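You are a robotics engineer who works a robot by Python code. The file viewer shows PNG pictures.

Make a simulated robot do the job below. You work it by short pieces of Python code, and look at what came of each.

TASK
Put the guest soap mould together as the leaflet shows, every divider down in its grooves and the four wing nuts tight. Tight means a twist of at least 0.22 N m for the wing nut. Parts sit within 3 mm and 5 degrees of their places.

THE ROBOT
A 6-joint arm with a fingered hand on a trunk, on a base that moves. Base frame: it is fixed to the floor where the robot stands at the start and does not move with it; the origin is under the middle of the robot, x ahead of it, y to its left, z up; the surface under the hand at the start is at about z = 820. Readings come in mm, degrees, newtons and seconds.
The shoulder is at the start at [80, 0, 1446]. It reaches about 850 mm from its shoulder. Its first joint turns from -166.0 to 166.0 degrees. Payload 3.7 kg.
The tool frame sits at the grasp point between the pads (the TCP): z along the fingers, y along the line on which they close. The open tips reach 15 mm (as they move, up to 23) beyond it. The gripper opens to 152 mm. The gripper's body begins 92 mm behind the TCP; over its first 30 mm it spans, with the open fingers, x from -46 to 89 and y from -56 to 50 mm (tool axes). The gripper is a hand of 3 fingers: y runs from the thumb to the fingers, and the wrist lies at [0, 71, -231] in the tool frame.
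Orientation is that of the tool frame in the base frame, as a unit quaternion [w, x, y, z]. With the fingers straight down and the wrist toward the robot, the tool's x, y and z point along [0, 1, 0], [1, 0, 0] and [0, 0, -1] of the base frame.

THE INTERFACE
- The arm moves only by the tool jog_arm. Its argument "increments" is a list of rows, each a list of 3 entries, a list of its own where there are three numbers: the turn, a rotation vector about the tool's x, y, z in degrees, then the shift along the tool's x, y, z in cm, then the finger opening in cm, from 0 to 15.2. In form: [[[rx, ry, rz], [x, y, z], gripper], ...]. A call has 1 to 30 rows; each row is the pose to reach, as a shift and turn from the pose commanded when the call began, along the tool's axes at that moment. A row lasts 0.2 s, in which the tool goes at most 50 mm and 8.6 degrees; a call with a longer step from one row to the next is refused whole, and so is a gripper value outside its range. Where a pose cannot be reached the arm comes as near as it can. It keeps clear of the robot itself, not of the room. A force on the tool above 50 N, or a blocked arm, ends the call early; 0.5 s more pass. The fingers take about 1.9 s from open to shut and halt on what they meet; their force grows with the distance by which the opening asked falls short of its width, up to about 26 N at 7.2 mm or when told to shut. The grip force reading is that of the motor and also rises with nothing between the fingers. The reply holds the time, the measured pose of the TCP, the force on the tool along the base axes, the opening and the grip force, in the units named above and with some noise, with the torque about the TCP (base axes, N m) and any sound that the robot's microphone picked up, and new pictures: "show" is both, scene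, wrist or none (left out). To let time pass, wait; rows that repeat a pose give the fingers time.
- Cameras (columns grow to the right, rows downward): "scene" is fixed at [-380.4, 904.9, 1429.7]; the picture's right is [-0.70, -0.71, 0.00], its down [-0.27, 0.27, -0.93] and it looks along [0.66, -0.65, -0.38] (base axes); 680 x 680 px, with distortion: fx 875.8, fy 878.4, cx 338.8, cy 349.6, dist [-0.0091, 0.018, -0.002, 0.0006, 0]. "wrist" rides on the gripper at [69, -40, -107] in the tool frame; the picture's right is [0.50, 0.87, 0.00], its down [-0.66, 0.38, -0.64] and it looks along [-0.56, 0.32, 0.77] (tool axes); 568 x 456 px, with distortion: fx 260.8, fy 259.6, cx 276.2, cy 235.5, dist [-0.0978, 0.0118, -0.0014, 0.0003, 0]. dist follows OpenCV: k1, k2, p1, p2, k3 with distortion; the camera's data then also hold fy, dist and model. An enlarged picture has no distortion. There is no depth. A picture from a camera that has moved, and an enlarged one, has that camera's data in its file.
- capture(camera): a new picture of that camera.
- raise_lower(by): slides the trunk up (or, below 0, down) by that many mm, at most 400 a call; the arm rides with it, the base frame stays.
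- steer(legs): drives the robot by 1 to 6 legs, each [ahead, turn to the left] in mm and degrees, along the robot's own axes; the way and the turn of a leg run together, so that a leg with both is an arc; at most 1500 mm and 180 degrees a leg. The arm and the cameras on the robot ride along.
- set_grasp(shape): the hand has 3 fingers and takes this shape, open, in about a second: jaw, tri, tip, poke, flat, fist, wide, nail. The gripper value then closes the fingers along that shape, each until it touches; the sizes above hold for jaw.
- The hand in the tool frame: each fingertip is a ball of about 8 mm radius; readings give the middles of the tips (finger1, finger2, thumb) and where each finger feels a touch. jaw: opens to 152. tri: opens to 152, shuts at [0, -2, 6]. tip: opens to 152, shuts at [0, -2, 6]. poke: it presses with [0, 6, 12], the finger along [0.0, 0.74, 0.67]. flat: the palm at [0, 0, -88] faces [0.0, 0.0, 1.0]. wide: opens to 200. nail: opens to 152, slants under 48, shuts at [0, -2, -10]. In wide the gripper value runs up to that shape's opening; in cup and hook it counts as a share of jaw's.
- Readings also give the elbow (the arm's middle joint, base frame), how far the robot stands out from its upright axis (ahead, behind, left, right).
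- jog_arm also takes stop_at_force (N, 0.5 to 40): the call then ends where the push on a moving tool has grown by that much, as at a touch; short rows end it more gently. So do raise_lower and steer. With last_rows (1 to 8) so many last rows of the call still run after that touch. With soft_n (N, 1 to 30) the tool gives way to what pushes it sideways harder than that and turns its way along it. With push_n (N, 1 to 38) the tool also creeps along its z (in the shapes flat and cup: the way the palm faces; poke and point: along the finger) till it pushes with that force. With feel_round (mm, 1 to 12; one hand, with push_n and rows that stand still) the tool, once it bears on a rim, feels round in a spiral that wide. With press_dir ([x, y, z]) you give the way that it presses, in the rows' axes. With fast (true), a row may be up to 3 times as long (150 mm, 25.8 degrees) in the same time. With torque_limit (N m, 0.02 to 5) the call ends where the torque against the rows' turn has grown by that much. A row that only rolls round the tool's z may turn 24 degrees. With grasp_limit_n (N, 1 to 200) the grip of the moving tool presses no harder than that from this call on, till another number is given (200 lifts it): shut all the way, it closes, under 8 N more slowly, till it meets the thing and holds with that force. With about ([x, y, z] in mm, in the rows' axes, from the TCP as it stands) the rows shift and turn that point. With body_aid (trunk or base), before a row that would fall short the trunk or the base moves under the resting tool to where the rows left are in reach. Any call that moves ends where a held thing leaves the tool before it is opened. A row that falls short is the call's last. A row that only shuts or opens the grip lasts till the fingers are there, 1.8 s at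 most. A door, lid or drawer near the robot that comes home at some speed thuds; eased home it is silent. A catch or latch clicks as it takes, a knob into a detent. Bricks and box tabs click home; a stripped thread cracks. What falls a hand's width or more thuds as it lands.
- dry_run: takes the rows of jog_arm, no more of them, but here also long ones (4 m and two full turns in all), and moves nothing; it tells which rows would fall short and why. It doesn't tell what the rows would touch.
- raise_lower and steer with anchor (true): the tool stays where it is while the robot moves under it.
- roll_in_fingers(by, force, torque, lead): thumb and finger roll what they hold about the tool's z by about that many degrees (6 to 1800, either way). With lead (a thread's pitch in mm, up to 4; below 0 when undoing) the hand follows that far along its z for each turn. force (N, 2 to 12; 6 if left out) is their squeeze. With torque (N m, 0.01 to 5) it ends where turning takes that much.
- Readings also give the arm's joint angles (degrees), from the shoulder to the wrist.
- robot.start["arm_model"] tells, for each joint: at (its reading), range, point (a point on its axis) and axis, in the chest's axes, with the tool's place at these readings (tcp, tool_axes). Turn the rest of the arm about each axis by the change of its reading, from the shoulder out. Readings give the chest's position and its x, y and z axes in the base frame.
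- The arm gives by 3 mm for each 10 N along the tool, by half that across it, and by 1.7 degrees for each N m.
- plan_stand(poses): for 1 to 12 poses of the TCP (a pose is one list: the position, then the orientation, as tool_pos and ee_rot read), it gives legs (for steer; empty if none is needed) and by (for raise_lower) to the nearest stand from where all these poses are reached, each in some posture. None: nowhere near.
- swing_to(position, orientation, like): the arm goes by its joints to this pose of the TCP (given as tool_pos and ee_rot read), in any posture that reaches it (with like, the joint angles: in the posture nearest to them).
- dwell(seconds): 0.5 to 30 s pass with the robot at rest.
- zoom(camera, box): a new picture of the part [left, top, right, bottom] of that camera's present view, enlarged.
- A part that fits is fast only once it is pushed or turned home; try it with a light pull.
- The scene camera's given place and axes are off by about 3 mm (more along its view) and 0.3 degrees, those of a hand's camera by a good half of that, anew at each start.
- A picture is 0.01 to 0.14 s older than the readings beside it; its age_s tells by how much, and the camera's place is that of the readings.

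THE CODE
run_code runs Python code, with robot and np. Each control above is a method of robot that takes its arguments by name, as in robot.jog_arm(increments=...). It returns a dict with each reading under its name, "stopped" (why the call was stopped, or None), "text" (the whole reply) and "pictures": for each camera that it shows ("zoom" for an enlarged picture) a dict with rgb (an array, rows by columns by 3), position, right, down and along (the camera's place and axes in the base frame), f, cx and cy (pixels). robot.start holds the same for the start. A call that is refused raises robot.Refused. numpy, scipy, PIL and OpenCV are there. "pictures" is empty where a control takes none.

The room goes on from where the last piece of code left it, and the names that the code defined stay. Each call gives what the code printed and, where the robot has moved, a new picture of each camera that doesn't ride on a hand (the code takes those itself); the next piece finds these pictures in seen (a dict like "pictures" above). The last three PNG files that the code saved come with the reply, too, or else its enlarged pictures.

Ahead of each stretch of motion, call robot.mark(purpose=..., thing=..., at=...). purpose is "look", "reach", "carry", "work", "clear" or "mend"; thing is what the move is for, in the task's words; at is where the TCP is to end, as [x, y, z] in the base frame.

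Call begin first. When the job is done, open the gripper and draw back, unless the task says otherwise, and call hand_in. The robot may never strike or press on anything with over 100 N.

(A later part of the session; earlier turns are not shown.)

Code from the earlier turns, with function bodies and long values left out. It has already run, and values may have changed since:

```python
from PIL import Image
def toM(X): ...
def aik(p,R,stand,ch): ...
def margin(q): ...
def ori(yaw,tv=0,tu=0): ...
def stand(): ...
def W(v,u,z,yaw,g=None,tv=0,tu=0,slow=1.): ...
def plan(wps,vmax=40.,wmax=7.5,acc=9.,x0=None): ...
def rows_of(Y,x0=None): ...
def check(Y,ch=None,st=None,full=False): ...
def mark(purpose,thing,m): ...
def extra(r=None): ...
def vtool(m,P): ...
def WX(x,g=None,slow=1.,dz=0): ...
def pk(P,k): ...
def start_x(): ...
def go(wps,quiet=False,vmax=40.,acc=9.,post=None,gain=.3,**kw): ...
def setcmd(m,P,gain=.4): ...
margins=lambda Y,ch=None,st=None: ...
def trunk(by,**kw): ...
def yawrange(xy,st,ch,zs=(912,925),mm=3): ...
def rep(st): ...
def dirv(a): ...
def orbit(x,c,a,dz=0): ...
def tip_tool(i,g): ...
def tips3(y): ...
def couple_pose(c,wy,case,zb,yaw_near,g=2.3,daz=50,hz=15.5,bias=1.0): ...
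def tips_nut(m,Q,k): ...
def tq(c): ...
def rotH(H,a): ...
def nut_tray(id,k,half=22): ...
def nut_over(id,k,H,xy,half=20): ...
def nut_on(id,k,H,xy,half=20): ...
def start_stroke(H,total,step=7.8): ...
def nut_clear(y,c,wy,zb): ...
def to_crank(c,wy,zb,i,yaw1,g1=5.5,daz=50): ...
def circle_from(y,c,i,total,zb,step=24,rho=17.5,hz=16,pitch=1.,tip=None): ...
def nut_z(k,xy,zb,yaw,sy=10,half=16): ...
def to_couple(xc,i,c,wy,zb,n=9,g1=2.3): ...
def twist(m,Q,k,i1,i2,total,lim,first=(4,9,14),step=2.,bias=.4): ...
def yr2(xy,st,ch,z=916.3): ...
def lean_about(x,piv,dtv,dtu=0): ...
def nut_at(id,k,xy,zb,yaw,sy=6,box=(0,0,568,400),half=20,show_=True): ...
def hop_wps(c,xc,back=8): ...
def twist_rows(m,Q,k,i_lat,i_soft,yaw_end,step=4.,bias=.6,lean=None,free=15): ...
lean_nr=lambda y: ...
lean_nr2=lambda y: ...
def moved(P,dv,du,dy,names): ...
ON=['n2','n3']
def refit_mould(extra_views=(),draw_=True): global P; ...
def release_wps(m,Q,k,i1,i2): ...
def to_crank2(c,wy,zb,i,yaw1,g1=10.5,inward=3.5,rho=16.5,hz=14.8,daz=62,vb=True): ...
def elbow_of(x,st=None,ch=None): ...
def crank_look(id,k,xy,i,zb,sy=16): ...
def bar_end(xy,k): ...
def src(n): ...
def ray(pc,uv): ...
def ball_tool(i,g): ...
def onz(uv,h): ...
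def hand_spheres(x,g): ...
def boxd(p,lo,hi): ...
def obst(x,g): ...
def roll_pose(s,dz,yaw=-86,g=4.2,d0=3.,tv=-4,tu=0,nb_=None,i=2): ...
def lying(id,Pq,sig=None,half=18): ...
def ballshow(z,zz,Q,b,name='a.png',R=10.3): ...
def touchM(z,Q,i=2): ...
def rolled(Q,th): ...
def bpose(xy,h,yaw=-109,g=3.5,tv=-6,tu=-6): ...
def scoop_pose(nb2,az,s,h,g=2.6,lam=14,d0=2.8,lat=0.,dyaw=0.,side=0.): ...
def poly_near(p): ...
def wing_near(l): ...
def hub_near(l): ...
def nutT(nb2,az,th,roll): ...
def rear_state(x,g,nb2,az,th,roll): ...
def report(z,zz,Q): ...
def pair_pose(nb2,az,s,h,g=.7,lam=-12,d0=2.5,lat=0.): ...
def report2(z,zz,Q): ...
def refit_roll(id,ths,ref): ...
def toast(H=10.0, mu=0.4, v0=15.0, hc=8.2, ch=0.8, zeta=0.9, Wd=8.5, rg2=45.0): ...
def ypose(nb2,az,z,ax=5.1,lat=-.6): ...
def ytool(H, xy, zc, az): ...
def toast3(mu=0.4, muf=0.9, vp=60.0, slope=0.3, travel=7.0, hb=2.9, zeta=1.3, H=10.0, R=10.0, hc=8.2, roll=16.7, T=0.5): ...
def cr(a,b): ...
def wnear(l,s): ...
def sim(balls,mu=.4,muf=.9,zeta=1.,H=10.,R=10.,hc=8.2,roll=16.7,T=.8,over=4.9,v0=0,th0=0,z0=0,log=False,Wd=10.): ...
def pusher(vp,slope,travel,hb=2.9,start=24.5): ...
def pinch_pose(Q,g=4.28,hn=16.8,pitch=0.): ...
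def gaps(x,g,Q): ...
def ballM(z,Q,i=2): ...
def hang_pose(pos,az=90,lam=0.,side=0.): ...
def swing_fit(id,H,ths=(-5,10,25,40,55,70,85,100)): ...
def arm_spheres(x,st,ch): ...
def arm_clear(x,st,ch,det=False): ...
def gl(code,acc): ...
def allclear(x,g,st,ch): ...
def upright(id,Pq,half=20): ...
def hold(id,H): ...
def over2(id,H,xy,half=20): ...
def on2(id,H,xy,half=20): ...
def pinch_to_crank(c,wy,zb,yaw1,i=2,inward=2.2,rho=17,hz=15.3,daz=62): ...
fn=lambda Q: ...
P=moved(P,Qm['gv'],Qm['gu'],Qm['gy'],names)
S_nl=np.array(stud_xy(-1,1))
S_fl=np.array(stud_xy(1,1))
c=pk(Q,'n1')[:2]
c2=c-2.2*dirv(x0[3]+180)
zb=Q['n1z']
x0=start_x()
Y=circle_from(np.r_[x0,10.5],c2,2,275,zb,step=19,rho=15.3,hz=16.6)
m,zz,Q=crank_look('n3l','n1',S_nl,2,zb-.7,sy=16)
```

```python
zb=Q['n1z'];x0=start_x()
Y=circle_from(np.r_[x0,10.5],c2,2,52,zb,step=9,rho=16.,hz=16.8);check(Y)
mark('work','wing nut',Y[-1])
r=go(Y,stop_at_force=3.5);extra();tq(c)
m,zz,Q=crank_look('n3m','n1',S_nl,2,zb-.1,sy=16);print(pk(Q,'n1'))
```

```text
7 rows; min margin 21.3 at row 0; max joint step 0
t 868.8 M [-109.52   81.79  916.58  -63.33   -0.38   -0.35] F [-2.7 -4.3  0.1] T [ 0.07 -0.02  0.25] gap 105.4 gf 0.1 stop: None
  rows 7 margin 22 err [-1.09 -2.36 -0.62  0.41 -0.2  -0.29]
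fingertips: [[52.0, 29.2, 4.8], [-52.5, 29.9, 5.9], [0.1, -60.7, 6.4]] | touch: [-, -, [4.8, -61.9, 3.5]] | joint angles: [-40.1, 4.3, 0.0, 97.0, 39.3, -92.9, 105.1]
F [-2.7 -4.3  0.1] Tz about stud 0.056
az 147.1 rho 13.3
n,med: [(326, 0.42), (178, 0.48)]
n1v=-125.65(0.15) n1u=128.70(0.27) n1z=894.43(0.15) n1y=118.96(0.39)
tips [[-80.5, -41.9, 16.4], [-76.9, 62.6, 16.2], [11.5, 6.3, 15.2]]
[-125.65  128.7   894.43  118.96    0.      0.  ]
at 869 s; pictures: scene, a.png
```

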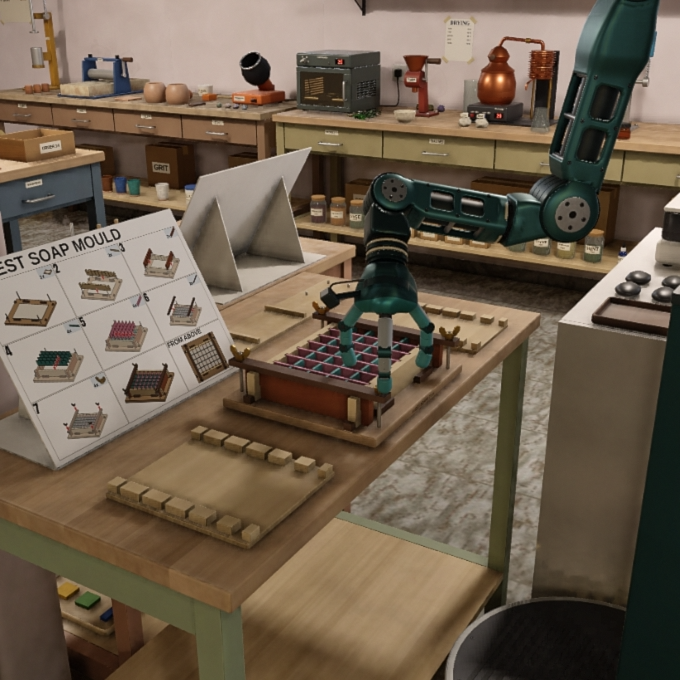

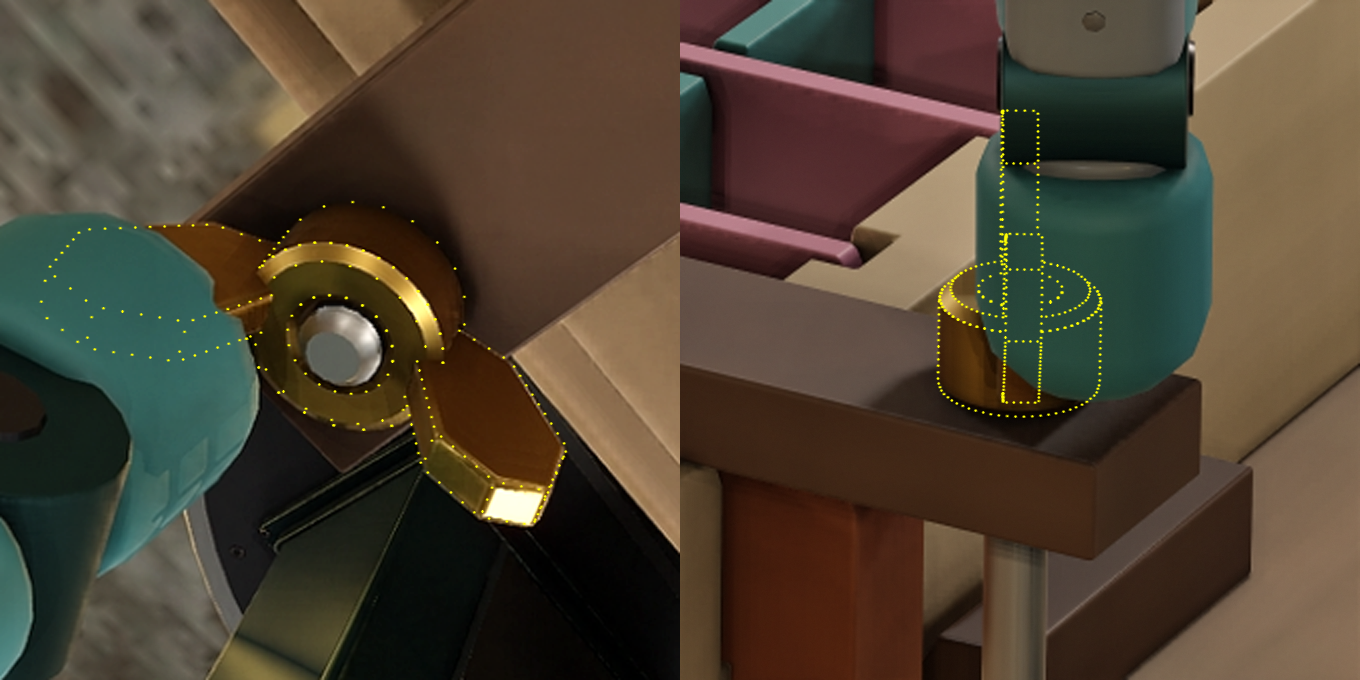

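```python
c=pk(Q,'n1')[:2];wy=Q['n1y'];zb=Q['n1z'];st,ch=stand()
for case in (1,-1):
    for yn in (-100,-40,20):
        xc=couple_pose(c,wy,case,zb,yn,g=2.0,daz=48,hz=16.2,bias=.2);print(case,xc.round(1),round(margin(aik(xc[:3],ori(*xc[3:]),st,ch)),1))
xc=couple_pose(c,wy,1,zb,-43,g=2.0,daz=48,hz=16.2,bias=.2)
for yaw in (-20,-116,-125,-135,-145):
    x=orbit(xc,c,yaw-xc[3]);print(yaw,[(l,round(margin(aik(y[:3],ori(*y[3:]),st,ch)))) for l in ((0,0),(6,0),(-6,0),(0,6),(0,-6)) for y in [lean_about(x,np.r_[c,x[2]-6],*l)]],aik(x[:3],ori(*x[3:]),st,ch))
Y=to_couple(xc,2,c,wy,zb,n=9,g1=2.0);check(Y);print(robot.dry_run(increments=rows_of(Y,start_x()))['text'].split('\n')[0])
Image.fromarray(zz['rgb'][:8,:8]).save('a.png')
```

```text
1 [-127.9  119.8  916.6  -43.     0.     0. ] 15.1
1 [-127.9  119.8  916.6  -43.     0.     0. ] 15.1
1 [-127.9  119.8  916.6   77.     0.     0. ] -15.9
-1 [-123.4  137.6  916.6 -103.     0.     0. ] 20.4
-1 [-123.4  137.6  916.6   17.     0.     0. ] -10.1
-1 [-123.4  137.6  916.6   17.     0.     0. ] -10.1
-20 [((0, 0), 3), ((6, 0), 5), ((-6, 0), 1), ((0, 6), 4), ((0, -6), 1)] [ -47.42   15.16   82.38   38.61 -112.44   74.25]
-116 [((0, 0), 3), ((6, 0), 0), ((-6, 0), 5), ((0, 6), 7), ((0, -6), 0)] [-57.76  -0.95 103.17   7.1  -62.82 169.17]
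-125 [((0, 0), -6), ((6, 0), -2), ((-6, 0), -7), ((0, 6), -7), ((0, -6), -5)] [ -60.08   -0.88  103.1    -1.07  -62.23 -178.38]
-135 [((0, 0), 7), ((6, 0), 12), ((-6, 0), 4), ((0, 6), 6), ((0, -6), 8)] [ -62.57   -0.36  102.51   -9.99  -63.35 -164.7 ]
-145 [((0, 0), 20), ((6, 0), 25), ((-6, 0), 16), ((0, 6), 20), ((0, -6), 20)] [ -64.83    0.61  101.42  -18.09  -66.14 -151.8 ]
[-112.2   84.1  917.   -63.    -0.2   -0.1   10.2] [70.6 82.1  6.1]
[-115.1   86.5  916.8  -61.1   -0.2   -0.     9.4] [62.6 77.4  9.5]
[-118.2   90.7  916.6  -58.4   -0.1   -0.     8.3] [51.8 69.4 12.6]
[-120.    97.8  916.6  -55.1   -0.1   -0.     7. ] [40.4 57.  12.8]
[-122.3  104.9  916.6  -51.7   -0.1   -0.     5.5] [29.1 44.3 12.8]
[-124.9  111.1  916.6  -48.4   -0.    -0.     4.2] [19.6 32.9 12.6]
[-127.3  116.   916.6  -45.6   -0.    -0.     3.1] [13.7 24.3 12.2]
[-128.8  119.1  916.6  -43.7   -0.    -0.     2.3] [10.3 19.4 11.6]
[-127.9  119.8  916.6  -43.     0.     0.     2. ] [10.  17.  10.2]
9 rows; min margin 15.1 at row 8; max joint step 2
every row is in reach
at 869 s; pictures: scene, a.png
```

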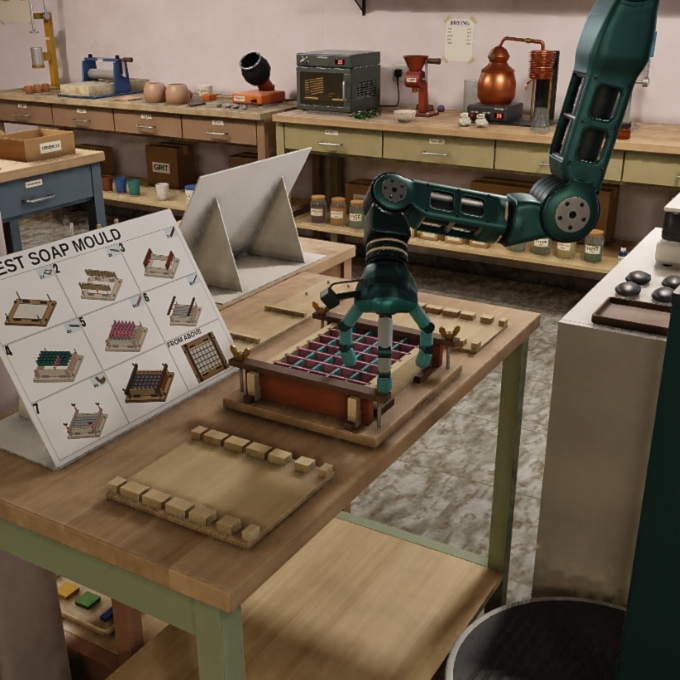

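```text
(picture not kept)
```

```python
mark('reach','wing nut',Y[-1])
r=go(Y);extra()
m,zz,Q=nut_at('n3n','n1',S_nl,zb,wy,sy=4);tips_nut(m,Q,'n1');print(pk(Q,'n1'))
```

```text
t 871.0 M [-127.79  121.71  916.56  -43.21    0.37   -0.19] F [ 0.   0.  -0.2] T [ 0.01 -0.04  0.01] gap 20.8 gf 0.1 stop: None
  rows 9 margin 15 err [ 0.07  1.87 -0.08 -0.18  0.37 -0.19]
fingertips: [[15.6, 8.6, 5.3], [-13.0, 9.1, 5.5], [-0.2, -16.2, 5.2]] | joint angles: [-47.1, 9.8, 0.0, 90.0, 40.2, -99.6, 93.7]
n,med: [(291, 0.54), (529, 0.73)]
n1v=-125.56(0.15) n1u=128.67(0.29) n1z=894.46(0.15) n1y=119.25(0.11)
tips [[-9.4, -11.8, 16.5], [-18.5, 15.3, 16.2], [9.5, 10.7, 16.4]]
[-125.56  128.67  894.46  119.25    0.      0.  ]
at 871 s; pictures: scene, a.png
```

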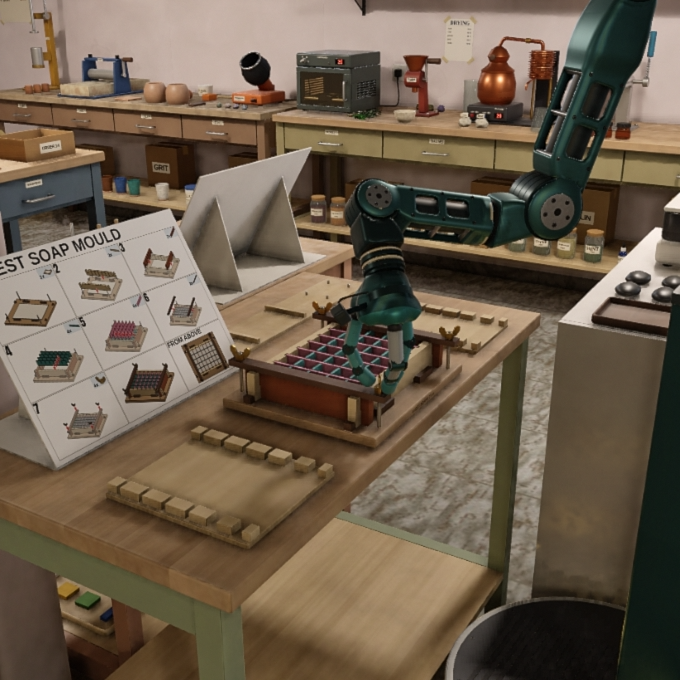

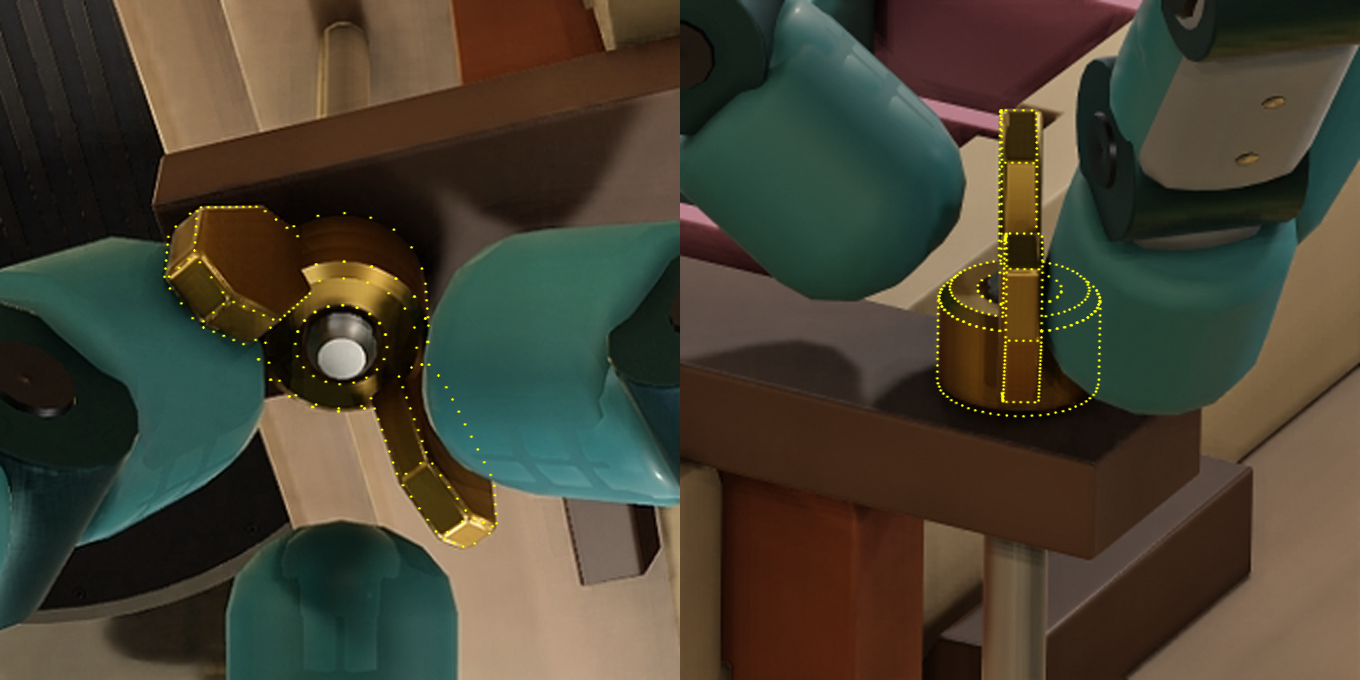

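```python
Y=twist_rows(m,Q,'n1',2,0,-115,step=4.5)
mark('work','wing nut',Y[-1])
r=go(np.vstack([Y,Y[-1:],Y[-1:]]),torque_limit=.34,grasp_limit_n=40);extra();tq(c)
m,zz,Q=nut_at('n3o','n1',S_nl,zb-.1,wy-52,sy=12);tips_nut(m,Q,'n1');print(pk(Q,'n1'))
```

```text
tips [[-9.4, -11.8, 16.5], [-18.5, 15.3, 16.2], [9.5, 10.7, 16.4]]
shift [-1.  -0.6]
16 rows; min margin 4.1 at row 15; max joint step 6
every row is in reach
t 874.7 M [-134.48  129.34  915.87 -115.06    0.17   -0.04] F [-2.5 -0.9 -0.7] T [-0.02  0.01  0.15] gap 20.0 gf 0.1 stop: None
  rows 18 margin 4 err [ 0.33  0.76 -0.74 -0.06  0.19  0.08]
mean force: [-2.45, -1.08, -0.21] | fingertips: [[16.5, 9.7, 6.0], [-14.5, 8.8, 5.8], [0.1, -18.1, 5.3]] | touch: [[10.0, 8.3, 6.6], -, [5.6, -20.0, 3.1]] | joint angles: [-57.7, -1.0, 0.0, 103.1, 7.7, -62.8, 168.0]
F [-2.6 -0.4 -0.2] Tz about stud 0.155
n,med: [(300, 0.35), (245, 0.5)]
n1v=-125.64(0.14) n1u=128.76(0.27) n1z=894.38(0.14) n1y=64.94(0.30)
tips [[-14.1, -8.4, 15.0], [-13.2, 22.6, 15.1], [13.7, 7.9, 15.7]]
[-125.64  128.76  894.38   64.94    0.      0.  ]
at 875 s; pictures: scene, a.png
```

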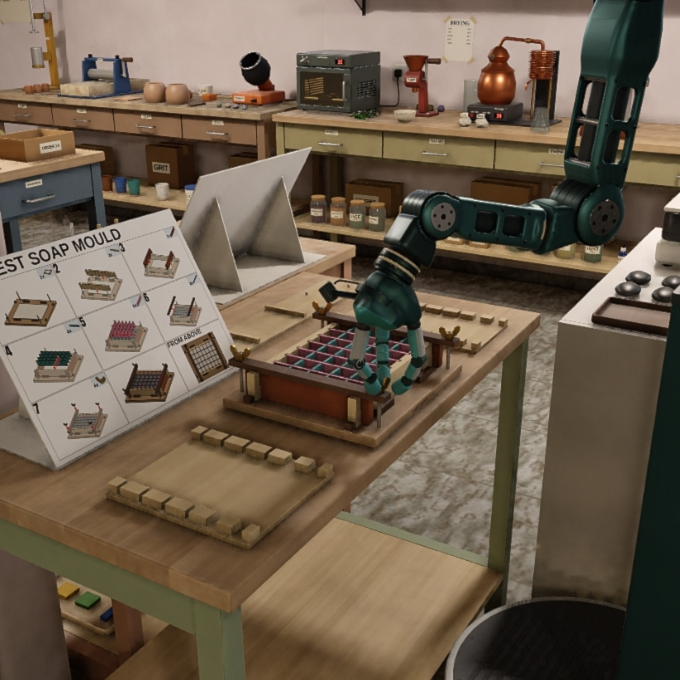

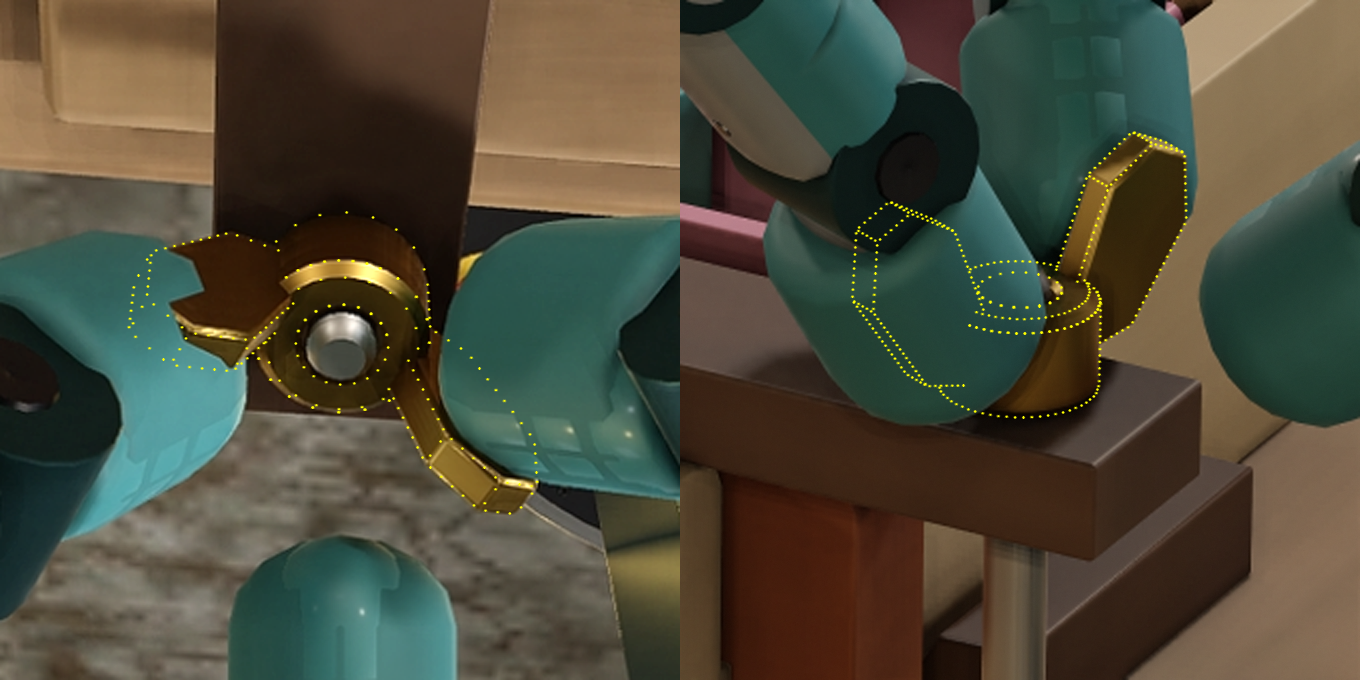

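```python
c=pk(Q,'n1')[:2];wy=Q['n1y'];zb=Q['n1z'];setcmd(m,Q,.3)
for case in (1,-1):
    xc=couple_pose(c,wy,case,zb,-37,g=2.0,daz=48,hz=16.2,bias=.2);print(case,xc.round(1))
xc=min((couple_pose(c,wy,case,zb,-37,g=2.0,daz=48,hz=16.2,bias=.2) for case in (1,-1)),key=lambda x:abs(x[3]+37))
rw=release_wps(m,Q,'n1',2,0);hw=hop_wps(c,xc)
mid=(rw[-1]['x']+xc)/2;mid[2]=xc[2]+26
wps=rw[:2]+[dict(rw[2],slow=.9),WX(mid),WX(orbit(xc,c,-3),dz=20),WX(xc,dz=8,slow=.5),WX(xc,slow=.2)]
Y=plan(wps,x0=start_x());check(Y)
for y in Y: print(y.round(1),np.array(nut_clear(y,c,wy,zb)))
```

```text
visual tool [-134.81  128.2   915.38 -115.15    0.23   -0.  ] minus fused [-0.32 -1.13 -0.49 -0.09  0.06  0.04] minus chain [ 0.   -0.37 -1.23 -0.15  0.25  0.12]
1 [-134.1  125.3  916.6   22.9    0.     0. ]
-1 [-117.2  132.2  916.6  -37.1    0.     0. ]
tips [[-14.1, -8.4, 15.0], [-13.2, 22.6, 15.1], [13.7, 7.9, 15.7]]
18 rows; min margin 5.7 at row 0; max joint step 7
[-134.8  128.3  916.3 -113.9    0.    -0.1    2. ] [ 6.3 20.7  6.8]
[-134.8  127.9  916.4 -111.2    0.    -0.1    2. ] [ 6.8 20.8  7.5]
[-134.7  127.5  917.  -107.9    0.    -0.1    2. ] [ 7.5 20.6  8.3]
[-134.7  127.   917.9 -104.7    0.    -0.1    2. ] [ 8.2 19.7  9.1]
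[-134.6  126.5  920.9 -101.7    0.    -0.1    2. ] [ 8.7 18.8  9.7]
[-134.5  126.2  932.5  -99.5    0.    -0.1    2. ] [13.7 20.7 14.3]
[-133.9  126.3  941.2  -96.1    0.    -0.1    2. ] [21.3 25.2 21.6]
[-132.3  126.9  941.9  -90.     0.    -0.1    2. ] [22.7 24.1 22.5]
[-130.2  127.6  942.3  -82.7    0.    -0.1    2. ] [24.5 22.6 23.1]
[-128.   128.4  942.5  -75.4    0.    -0.1    2. ] [25.6 21.2 23.4]
[-125.8  129.1  942.6  -68.     0.    -0.     2. ] [25.6 20.4 23.5]
[-123.2  129.8  942.3  -60.6    0.    -0.     2. ] [26.  19.9 23. ]
[-120.4  130.4  941.3  -53.3    0.    -0.     2. ] [26.1 19.2 21.6]
[-118.2  131.   939.7  -46.6    0.    -0.     2. ] [25.3 18.6 19.7]
[-117.1  131.6  937.5  -41.5    0.    -0.     2. ] [23.6 17.7 17.7]
[-117.1  132.   931.8  -38.1    0.     0.     2. ] [19.7 13.8 13.6]
[-117.2  132.2  922.1  -37.1    0.     0.     2. ] [17.  10.2 10. ]
[-117.2  132.2  916.6  -37.1    0.     0.     2. ] [17.  10.2 10. ]
at 875 s; pictures: none, as the robot has not moved
```

```python
wps=rw[:2]+[dict(rw[2],slow=.9),WX(mid),WX(orbit(xc,c,-2),dz=20),WX(xc,dz=9,slow=.25),WX(xc,slow=.13)]
mark('reach','wing nut',xc)
r=go(wps);extra()
m,zz,Q=nut_at('n3p','n1',S_nl,zb,wy,sy=4);o=tips_nut(m,Q,'n1');print(pk(Q,'n1'))
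```

```text
t 879.1 M [-116.3   132.67  916.1   -37.26   -0.17   -0.35] F [-0.2 -0.6 -0.2] T [-0.01 -0.02  0.02] gap 20.4 gf 0.0 stop: None
  rows 20 margin 6 err [ 0.87  0.48 -0.48 -0.21 -0.17 -0.35]
fingertips: [[15.5, 9.2, 6.0], [-14.5, 8.8, 5.8], [0.1, -18.1, 5.3]] | joint angles: [-47.1, 14.2, 0.0, 83.8, 40.4, -102.3, 88.3]
n,med: [(278, 0.53), (180, 0.84)]
n1v=-125.53(0.16) n1u=128.65(0.29) n1z=894.49(0.16) n1y=64.70(0.18)
tips [[19.8, -19.1, 15.0], [-9.4, -12.5, 15.4], [10.4, 10.8, 15.8]]
[-125.53  128.65  894.49   64.7     0.      0.  ]
at 879 s; pictures: scene, a.png
```

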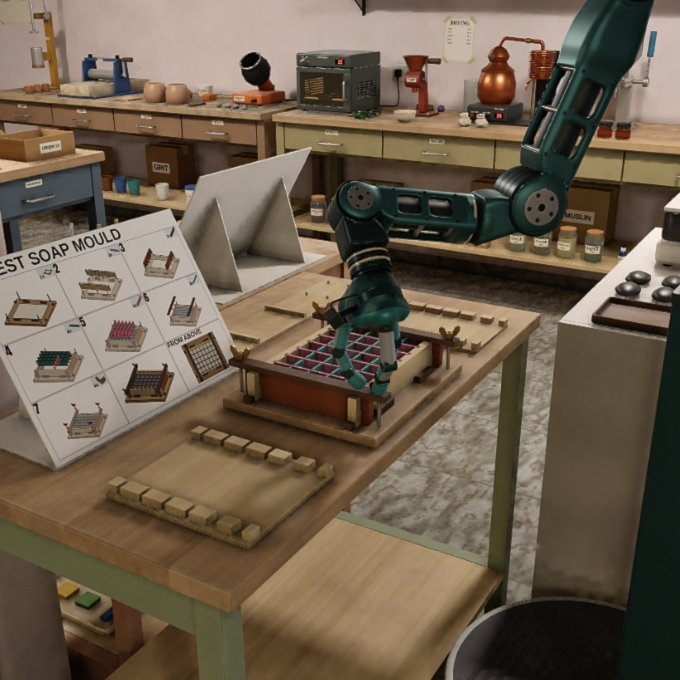

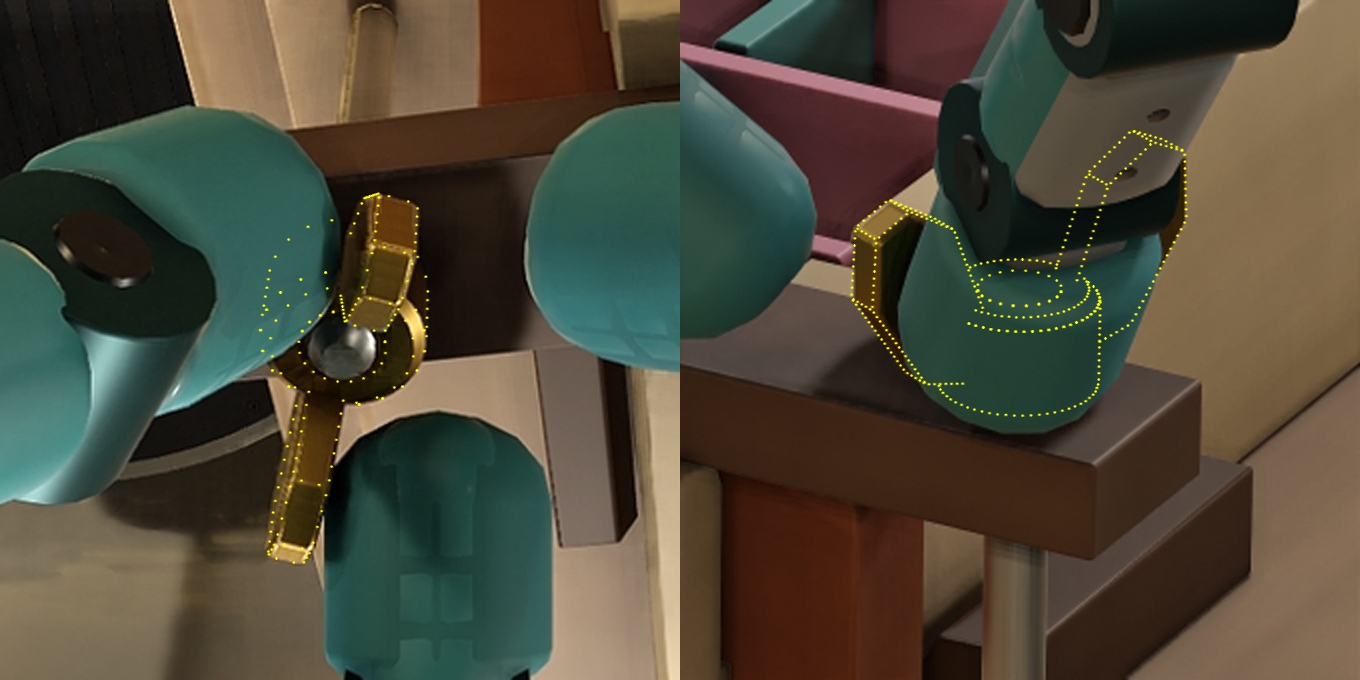

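```python
c=pk(Q,'n1')[:2];wy=Q['n1y'];zb=Q['n1z']
Y=twist_rows(m,Q,'n1',1,2,-122,step=4.3,bias=1.7)
p_,R_=vtool(m,Q);x0=start_x();cc=c-toM(p_)[:2]+x0[:2]
for L in ((-4.5,6),(-3,7),(-6,8),(0,9)):
    Z=np.array([np.r_[lean_about(y[:6],np.r_[cc,x0[2]-6],*(np.array(L)*np.clip((-y[3]-62)/55,0,1))),y[6]] for y in Y]);print(L);check(Z);print(Z[-1].round(1),aik(Z[-1][:3],ori(*Z[-1][3:6]),st,ch).round(0),tips3(Z[-1])[:,2].round(1))
```

```text
tips [[19.8, -19.1, 15.0], [-9.4, -12.5, 15.4], [10.4, 10.8, 15.8]]
shift [ 0.6  -0.81]
20 rows; min margin -2.1 at row 19; max joint step 6
every row is in reach
(-4.5, 6)
20 rows; min margin 3.4 at row 19; max joint step 6
[-122.4  119.4  915.2 -122.    -4.6    6.     2. ] [-50.  -2. 103.  15. -60. 169.] [906.8 910.8 910.1]
(-3, 7)
20 rows; min margin 3.6 at row 19; max joint step 6
[-122.6  119.3  915.1 -122.    -3.1    7.     2. ] [-51.  -3. 104.  15. -58. 169.] [906.7 910.2 910.5]
(-6, 8)
20 rows; min margin 5.4 at row 19; max joint step 6
[-122.3  119.2  914.7 -122.    -6.1    8.     2. ] [-48.  -3. 103.  19. -60. 167.] [905.6 910.8 910. ]
(0, 9)
20 rows; min margin 3.9 at row 19; max joint step 6
[-122.9  119.1  914.9 -122.    -0.1    9.     2. ] [-52.  -6. 105.  14. -53. 168.] [906.4 909.1 911.4]
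at 879 s; pictures: scene
```

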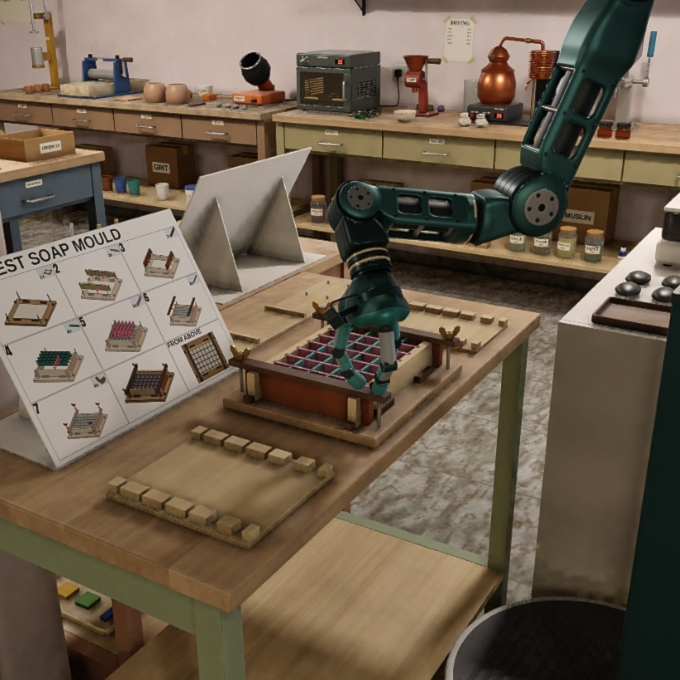

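```python
Y=twist_rows(m,Q,'n1',1,2,-124,step=4.2,bias=1.7)
Z=np.array([np.r_[lean_about(y[:6],np.r_[cc,x0[2]-6],*(np.array((-4.5,6))*np.clip((-y[3]-62)/55,0,1))),y[6]] for y in Y]);check(Z)
mark('work','wing nut',Z[-1])
r=go(np.vstack([Z,Z[-1:],Z[-1:]]),torque_limit=.36);extra();tq(c)
m,zz,Q=nut_at('n3q','n1',S_nl,zb-.15,wy-58,sy=12);tips_nut(m,Q,'n1');print(pk(Q,'n1'))
```

```text
tips [[19.8, -19.1, 15.0], [-9.4, -12.5, 15.4], [10.4, 10.8, 15.8]]
shift [ 0.6  -0.81]
21 rows; min margin -4.9 at row 20; max joint step 6
would fall short: row 21 (row 21: joint 6 at its end (1 is at the shoulder); short by 1.0 mm and 3.0 degrees; no clear posture reaches the last pose from here; it does with the base 100.0 mm ahead and 0.0 to the left; it does with the tool turned by [6.0, -14.0, 0.0] degrees about the base axes; with body_aid the robot looks for a place from which the rows are in reach)
21 rows; min margin 0.5 at row 20; max joint step 6
t 884.5 M [-121.42  119.93  915.65 -123.68   -4.57    6.38] F [ 1.   3.1 -0.7] T [ 0.04 -0.13  0.29] gap 19.7 gf 0.0 stop: None
  rows 23 margin 1 err [1.35 0.66 0.48 0.32 0.04 0.34]
mean force: [0.12, 3.18, -0.76] | fingertips: [[15.5, 9.2, 6.0], [-15.3, 9.0, 6.0], [0.3, -18.4, 6.0]] | touch: [-, [-20.2, 5.1, 6.2], [3.1, -14.2, 5.7]] | joint angles: [-50.6, -2.5, 0.0, 103.6, 13.7, -59.8, 170.9]
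F [ 0.9  3.  -0.8] Tz about stud 0.311
n,med: [(237, 0.39), (422, 0.45)]
n1v=-125.62(0.14) n1u=128.74(0.27) n1z=894.29(0.14) n1y=-1.26(0.33)
tips [[11.3, -24.3, 12.1], [-14.4, -7.8, 16.0], [13.5, 6.9, 15.4]]
[-125.62  128.74  894.29   -1.26    0.      0.  ]
at 885 s; pictures: scene, a.png
```

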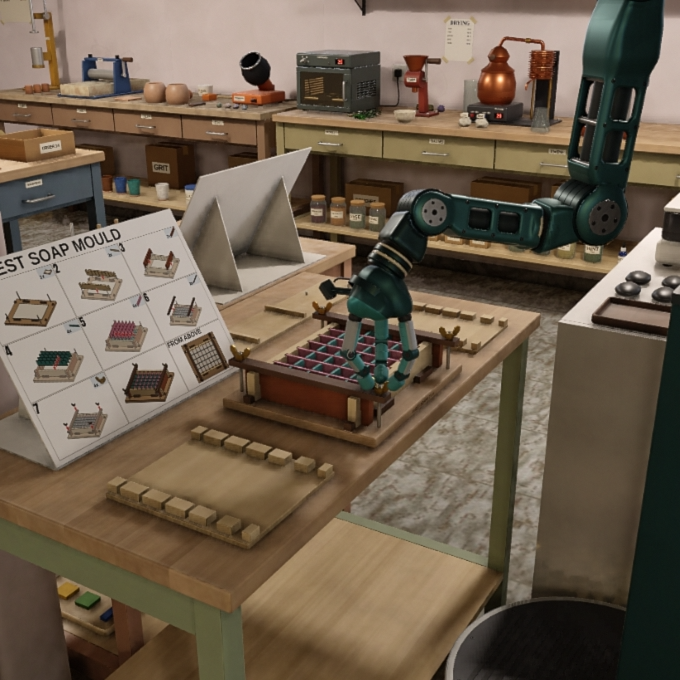

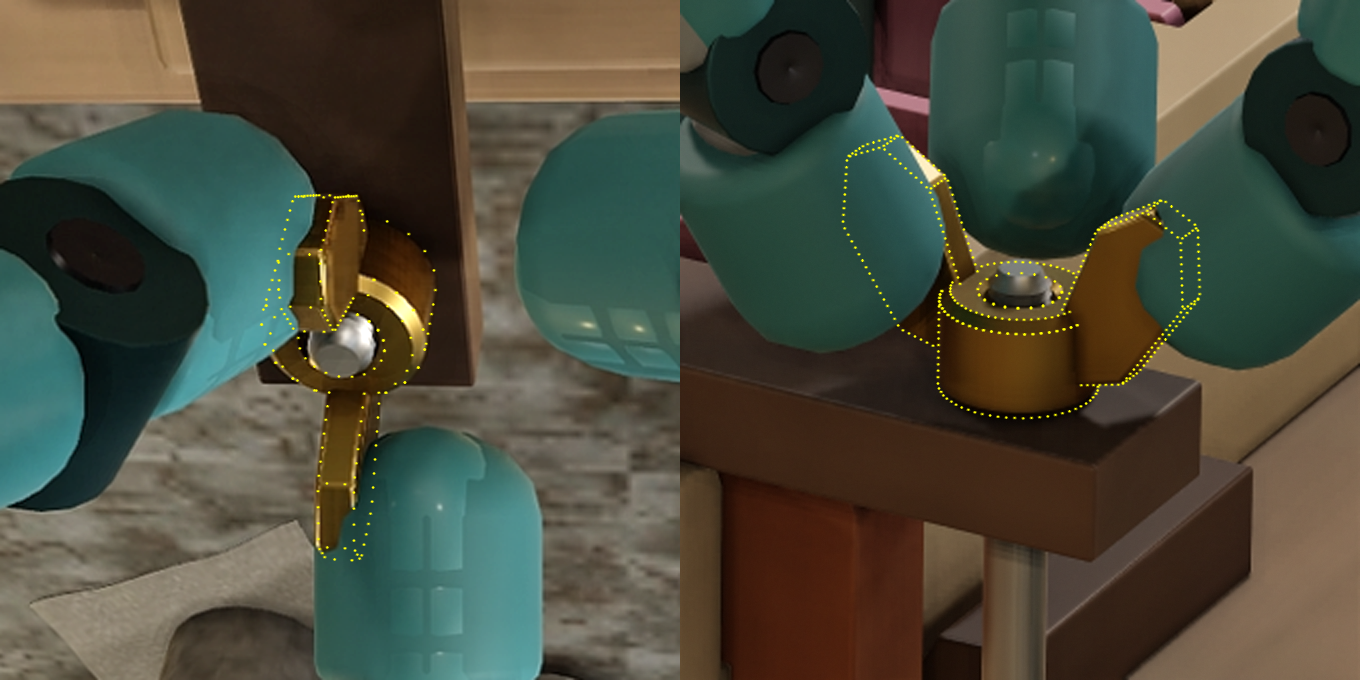

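```python
for k_,v in zip(('v','u','z','y','rv','ru'),pk(Q,'n1')): P['n1'+k_]=float(v)
if 'n1' not in ON: ON.append('n1')
Q1,m1=Q,m
Q4=nut_z('n4',S_fl,894.5,4.4,sy=5);print(pk(Q4,'n4'))
c4=pk(Q4,'n4')[:2];wy4=Q4['n4y'];zb4=894.45
xc=min((couple_pose(c4,wy4,case,zb4,-37,g=2.0,daz=48,hz=16.2,bias=.2) for case in (1,-1)),key=lambda x:abs(x[3]+37));print(xc.round(1))
for ch_ in (1150,1200,1250,1300,1350,1400,1467):
    ms=[(round(margin(aik(x[:3],ori(*x[3:]),st,ch_)))) for a in (0,-30,-60,-80,-90,-100,-105,-110) for x in [orbit(xc,c4,a)]];print(ch_,ms,yawrange(c4,st,ch_))
```

```text
n,med: [(827, 0.77)]
n4v=122.96(0.03) n4z=894.37(0.02) n4y=3.19(0.24)
[122.96 130.27 894.37   3.19   0.     0.  ]
[115.9 136.1 916.6 -38.8   0.    0. ]
1150 [-12, 0, 9, 13, 5, -2, -6, -6] (-131, -83)
1200 [-8, 4, 15, 15, 7, -2, -6, -6] (-131, -71)
1250 [-3, 9, 21, 17, 8, -1, -5, -6] (-133, -57)
1300 [5, 15, 28, 20, 10, 0, -5, -6] (-135, -33)
1350 [-99, 23, 35, 23, 12, 1, -5, -6] (-135, -47)
1400 [-99, 14, 34, 27, 15, 2, -4, -5] (-137, -63)
1467 [-99, -99, 6, 20, 21, 5, -3, -4] (-139, -95)
at 885 s; pictures: b.png
```

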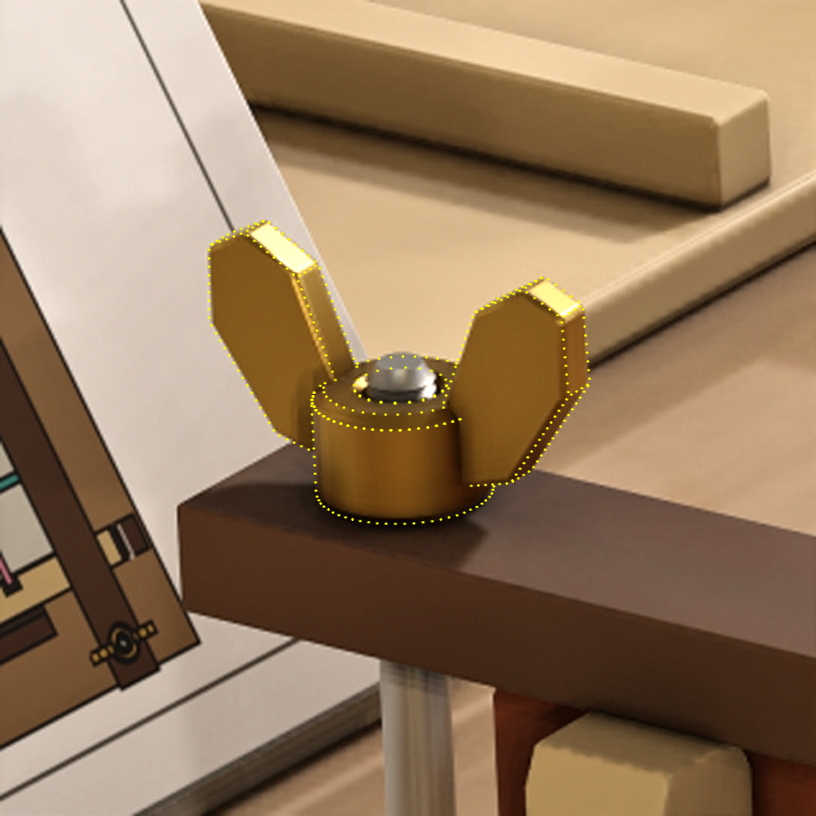

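```python
CH=1305;dz=ch-CH
for L in ((0,0),(-6,0),(0,6),(-4.5,6),(-6,4),(-7,7),(6,0),(0,-6)):
    print(L,[round(margin(aik(y[:3],ori(*y[3:]),st,CH))) for a in (-95,-100,-105,-110) for x in [orbit(xc,c4,a)] for y in [lean_about(x,np.r_[c4,x[2]-6],*L)]])
rw=release_wps(m1,Q1,'n1',1,2)
wps=rw[:2]+[dict(rw[2],slow=1),W(-60,126,1000,-90),WX(xc,dz=dz+24)]
Y=plan(wps,x0=start_x());check(Y)
for y in Y[:9]: print(y.round(1),np.array(nut_clear(y,c,Q1['n1y'],894.3)))
mn=lambda o:{k:round(float(v)) for k,v in sorted(o.items(),key=lambda a:a[1])[:4]}
for y in Y[9::3]: print(y.round(0),mn(allclear(y[:6],2,st,ch)))
for d in (dz+24,100,24,0): print(d,mn(allclear(xc+[0,0,d,0,0,0],2,st,CH+max(0,d-24))))
for a in (-30,-60,-90,-105): print(a,mn(allclear(orbit(xc,c4,a),2,st,CH)))
print(robot.dry_run(increments=rows_of(Y,start_x()))['text'].split('\n')[0]);Image.fromarray(zz['rgb'][:8,:8]).save('a.png')
```

```text
(0, 0) [5, 0, -5, -6]
(-6, 0) [5, 0, -5, -6]
(0, 6) [6, 0, -5, -6]
(-4.5, 6) [5, 0, -5, -6]
(-6, 4) [5, 0, -5, -6]
(-7, 7) [5, 0, -5, -6]
(6, 0) [6, 0, -5, -6]
(0, -6) [5, 0, -5, -6]
tips [[11.3, -24.3, 12.1], [-14.4, -7.8, 16.0], [13.5, 6.9, 15.4]]
19 rows; min margin 0.2 at row 16; max joint step 9
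[-122.6  119.4  915.2 -123.    -4.7    6.     2. ] [19.7  6.5  5.3]
[-122.1  119.7  915.4 -120.4   -5.     5.7    2. ] [19.6  7.   6. ]
[-121.5  120.   915.9 -117.2   -5.3    5.5    2. ] [19.6  7.7  6.8]
[-121.   120.3  916.7 -114.    -5.6    5.2    2. ] [19.6  8.4  7.5]
[-120.6  120.6  919.2 -111.1   -5.8    4.9    2. ] [19.7  9.1  8.1]
[-120.3  120.9  928.4 -108.6   -6.1    4.6    2. ] [19.3 12.4 11. ]
[-118.   121.2  949.9 -106.5   -5.8    4.2    2. ] [31.2 30.8 29.8]
[-102.6  122.6  969.7 -101.5   -3.6    2.6    2. ] [52.  49.3 49.9]
[-79.2 124.5 986.6 -95.3  -1.    0.7   2. ] [78.2 66.3 72.3]
[ -54.  126. 1005.  -88.    0.    0.    2.] {'base': 150, 'table': 169, 'nuts': 182, 'bars': 198}
[  20.  131. 1056.  -67.    0.    0.    2.] {'base': 201, 'table': 221, 'nuts': 224, 'leaf': 229}
[  89.  135. 1093.  -47.    0.    0.    2.] {'leaf': 185, 'leafA': 227, 'base': 238, 'table': 257}
[ 116.  136. 1104.  -39.    0.    0.    2.] {'leaf': 167, 'leafA': 209, 'base': 248, 'table': 268}
186.9000000000001 {'leaf': 167, 'leafA': 209, 'base': 248, 'table': 268}
100 {'leaf': 128, 'base': 162, 'leafA': 166, 'table': 181}
24 {'base': 86, 'leaf': 93, 'table': 105, 'nuts': 112}
0 {'base': 62, 'table': 81, 'leaf': 82, 'nuts': 88}
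-30 {'base': 62, 'leaf': 76, 'table': 81, 'nuts': 88}
-60 {'base': 62, 'leaf': 70, 'table': 81, 'nuts': 88}
-90 {'base': 62, 'leaf': 62, 'table': 81, 'nuts': 88}
-105 {'base': 62, 'leaf': 66, 'table': 81, 'nuts': 88}
every row is in reach
at 885 s; pictures: scene, a.png
```

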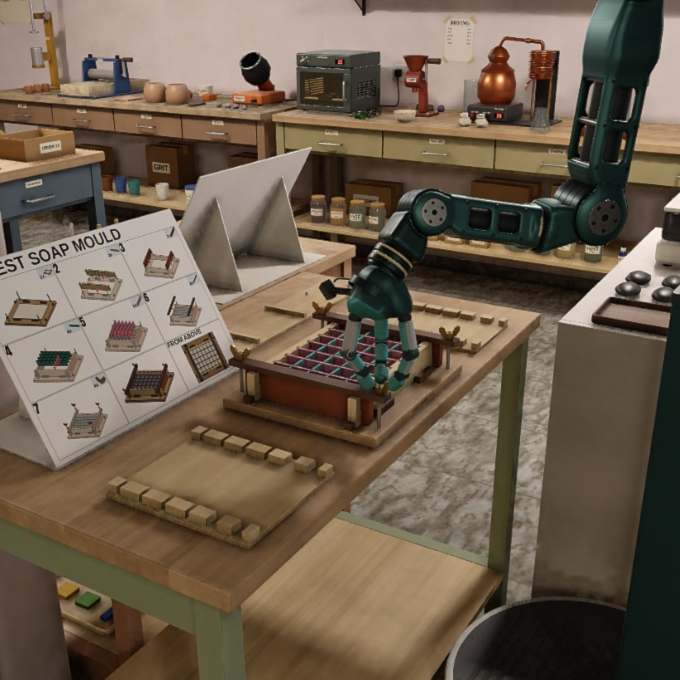

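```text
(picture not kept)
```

```python
wps=rw[:2]+[dict(rw[2],slow=1),W(-70,126,1030,-92),W(40,131,1098,-62),WX(xc,dz=dz+24)]
Y=plan(wps,x0=start_x());check(Y);print(np.round(margins(Y)))
mark('clear','wing nut',rw[2]['x']);mark('reach','wing nut',xc+[0,0,24,0,0,0])
r=go(wps);r=trunk(-round(dz))
m,zz,Q=nut_at('n3r','n4',S_fl,zb4,wy4,sy=4);o=tips_nut(m,Q,'n4');print(pk(Q,'n4'))
```

```text
19 rows; min margin -0.6 at row 15; max joint step 11
[ 2.  6. 10. 14. 17. 19. 19. 21. 26. 19. 12.  8.  4.  2.  0. -0.  0.  1.  1.]
[-123.  119.  915. -123.   -5.    6.    2.] [-51.  -3. 103.  14. -60. 170.] 2
[-122.  120.  915. -120.   -5.    6.    2.] [-50.  -2. 103.  16. -61. 166.] 6
[-121.  120.  916. -117.   -5.    5.    2.] [-49.  -1. 103.  19. -62. 162.] 10
[-121.  120.  917. -114.   -6.    5.    2.] [-48.  -1. 102.  22. -64. 158.] 14
[-121.  121.  920. -111.   -6.    5.    2.] [-48.  -0. 102.  24. -66. 155.] 17
[-120.  121.  930. -109.   -6.    5.    2.] [-47.   0. 103.  25. -69. 153.] 19
[-119.  121.  953. -107.   -6.    4.    2.] [-47.   1. 107.  26. -74. 153.] 19
[-107.  123.  982. -102.   -4.    3.    2.] [-47.   4. 111.  25. -81. 151.] 21
[ -85.  125. 1013.  -96.   -1.    1.    2.] [-46.   9. 112.  26. -89. 146.] 26
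[ -60.  127. 1040.  -89.    0.    0.    2.] [-43.  15. 110.  30. -97. 140.] 18
[ -33.  128. 1063.  -82.    0.    0.    2.] [ -40.   21.  106.   36. -103.  134.] 12
[  -6.  129. 1081.  -75.    0.    0.    2.] [ -37.   28.  100.   40. -108.  127.] 7
[  21.  130. 1094.  -67.    0.    0.    2.] [ -35.   33.   92.   43. -111.  120.] 4
[  47.  131. 1099.  -60.    0.    0.    2.] [ -34.   39.   82.   44. -113.  111.] 2
[  71.  133. 1101.  -53.    0.    0.    2.] [ -32.   44.   72.   45. -115.  102.] 0
[  90.  134. 1103.  -47.    0.    0.    2.] [ -32.   49.   62.   43. -116.   93.] -1
[ 104.  135. 1103.  -43.    0.    0.    2.] [ -31.   53.   53.   42. -115.   86.] 0
[ 113.  136. 1104.  -40.    0.    0.    2.] [ -31.   56.   47.   41. -115.   81.] 0
[ 116.  136. 1104.  -39.    0.    0.    2.] [ -31.   58.   44.   40. -114.   79.] 1
19 rows; min margin -0.6 at row 15; max joint step 11
Traceback (most recent call last):
  File "code340", line 4, in <module>
    r=go(wps);r=trunk(-round(dz))
  File "code43", line 9, in go
    check(Y,full=True);raise RuntimeError('margin/rows')
                       ^^^^^^^^^^^^^^^^^^^^^^^^^^^^^^^^^
RuntimeError: margin/rows
at 885 s; pictures: none, as the robot has not moved
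```

```python
for CH in (1305,1312,1320,1328):
    dz=ch-CH;xhv=orbit(xc,c4,-4,24)
    wps=rw[:2]+[dict(rw[2],slow=1),W(-70,126,1020,-95),W(40,131,1078,-68),WX(xhv,dz=dz)]
    Y=plan(wps,x0=start_x());print(CH,np.round(margins(Y)),aik(xc[:3],ori(*xc[3:]),st,CH).round(0),round(margin(aik(xc[:3],ori(*xc[3:]),st,CH)),1))
```

```text
1305 [ 2.  6. 10. 14. 17. 19. 19. 21. 25. 21. 16. 12.  9.  6.  4.  2.  2.  2.  3.] [ -31.   58.   37.   39. -110.   75.] 5.5
1312 [ 2.  6. 10. 14. 17. 19. 19. 21. 25. 21. 16. 12.  9.  6.  4.  3.  3.  3.  4.] [ -31.   58.   36.   38. -108.   74.] 6.8
1320 [ 2.  6. 10. 14. 17. 19. 19. 21. 25. 21. 16. 11.  8.  6.  4.  4.  4.  4.  5.] [ -31.   59.   33.   38. -107.   73.] 8.4
1328 [ 2.  6. 10. 14. 17. 19. 19. 21. 25. 21. 15. 11.  8.  6.  5.  5.  5.  6.  6.] [ -31.   59.   30.   37. -105.   71.] 10.3
at 885 s; pictures: none, as the robot has not moved
```

```python
CH=1320;dz=round(ch-CH);xhv=orbit(xc,c4,-4,24)
wps=rw[:2]+[dict(rw[2],slow=1),W(-70,126,1020,-95),W(40,131,1072,-68),WX(xhv,dz=dz)]
mark('reach','wing nut',xhv)
r=go(wps);r=trunk(-dz)
m,zz,Q=nut_at('n3r','n4',S_fl,zb4,wy4,sy=4);o=tips_nut(m,Q,'n4');print(pk(Q,'n4'))
```

```text
t 888.7 M [ 116.2   135.82 1089.16  -43.01   -0.18   -0.02] F [-0.7 -0.3  0.1] T [-0.01  0.    0.  ] gap 20.8 gf 0.0 stop: None
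  rows 19 margin 2 err [-0.16 -0.76  0.51 -0.21 -0.18 -0.02]
t 891.0 M [116.26 135.77 942.43 -43.04  -0.09  -0.03] F [ 0.3 -0.2  1. ] T [ 0.01  0.01 -0.04] gap 20.8 gf 0.0 stop: None
chain err [-0.06 -0.59  1.63 -0.18 -0.04 -0.03] ((np.float64(-415.8274206720771), np.float64(-167.65832008457497), np.float64(-3.610120895838614)), np.float64(1322.6))
n,med: [(176, 0.38), (621, 0.74)]
n4v=123.02(0.20) n4u=130.18(0.26) n4z=894.35(0.14) n4y=3.24(0.25)
tips [[11.2, 10.0, 41.3], [-11.2, -11.2, 41.3], [-19.4, 18.1, 41.6]]
[123.02 130.18 894.35   3.24   0.     0.  ]
at 891 s; pictures: scene, a.png
```

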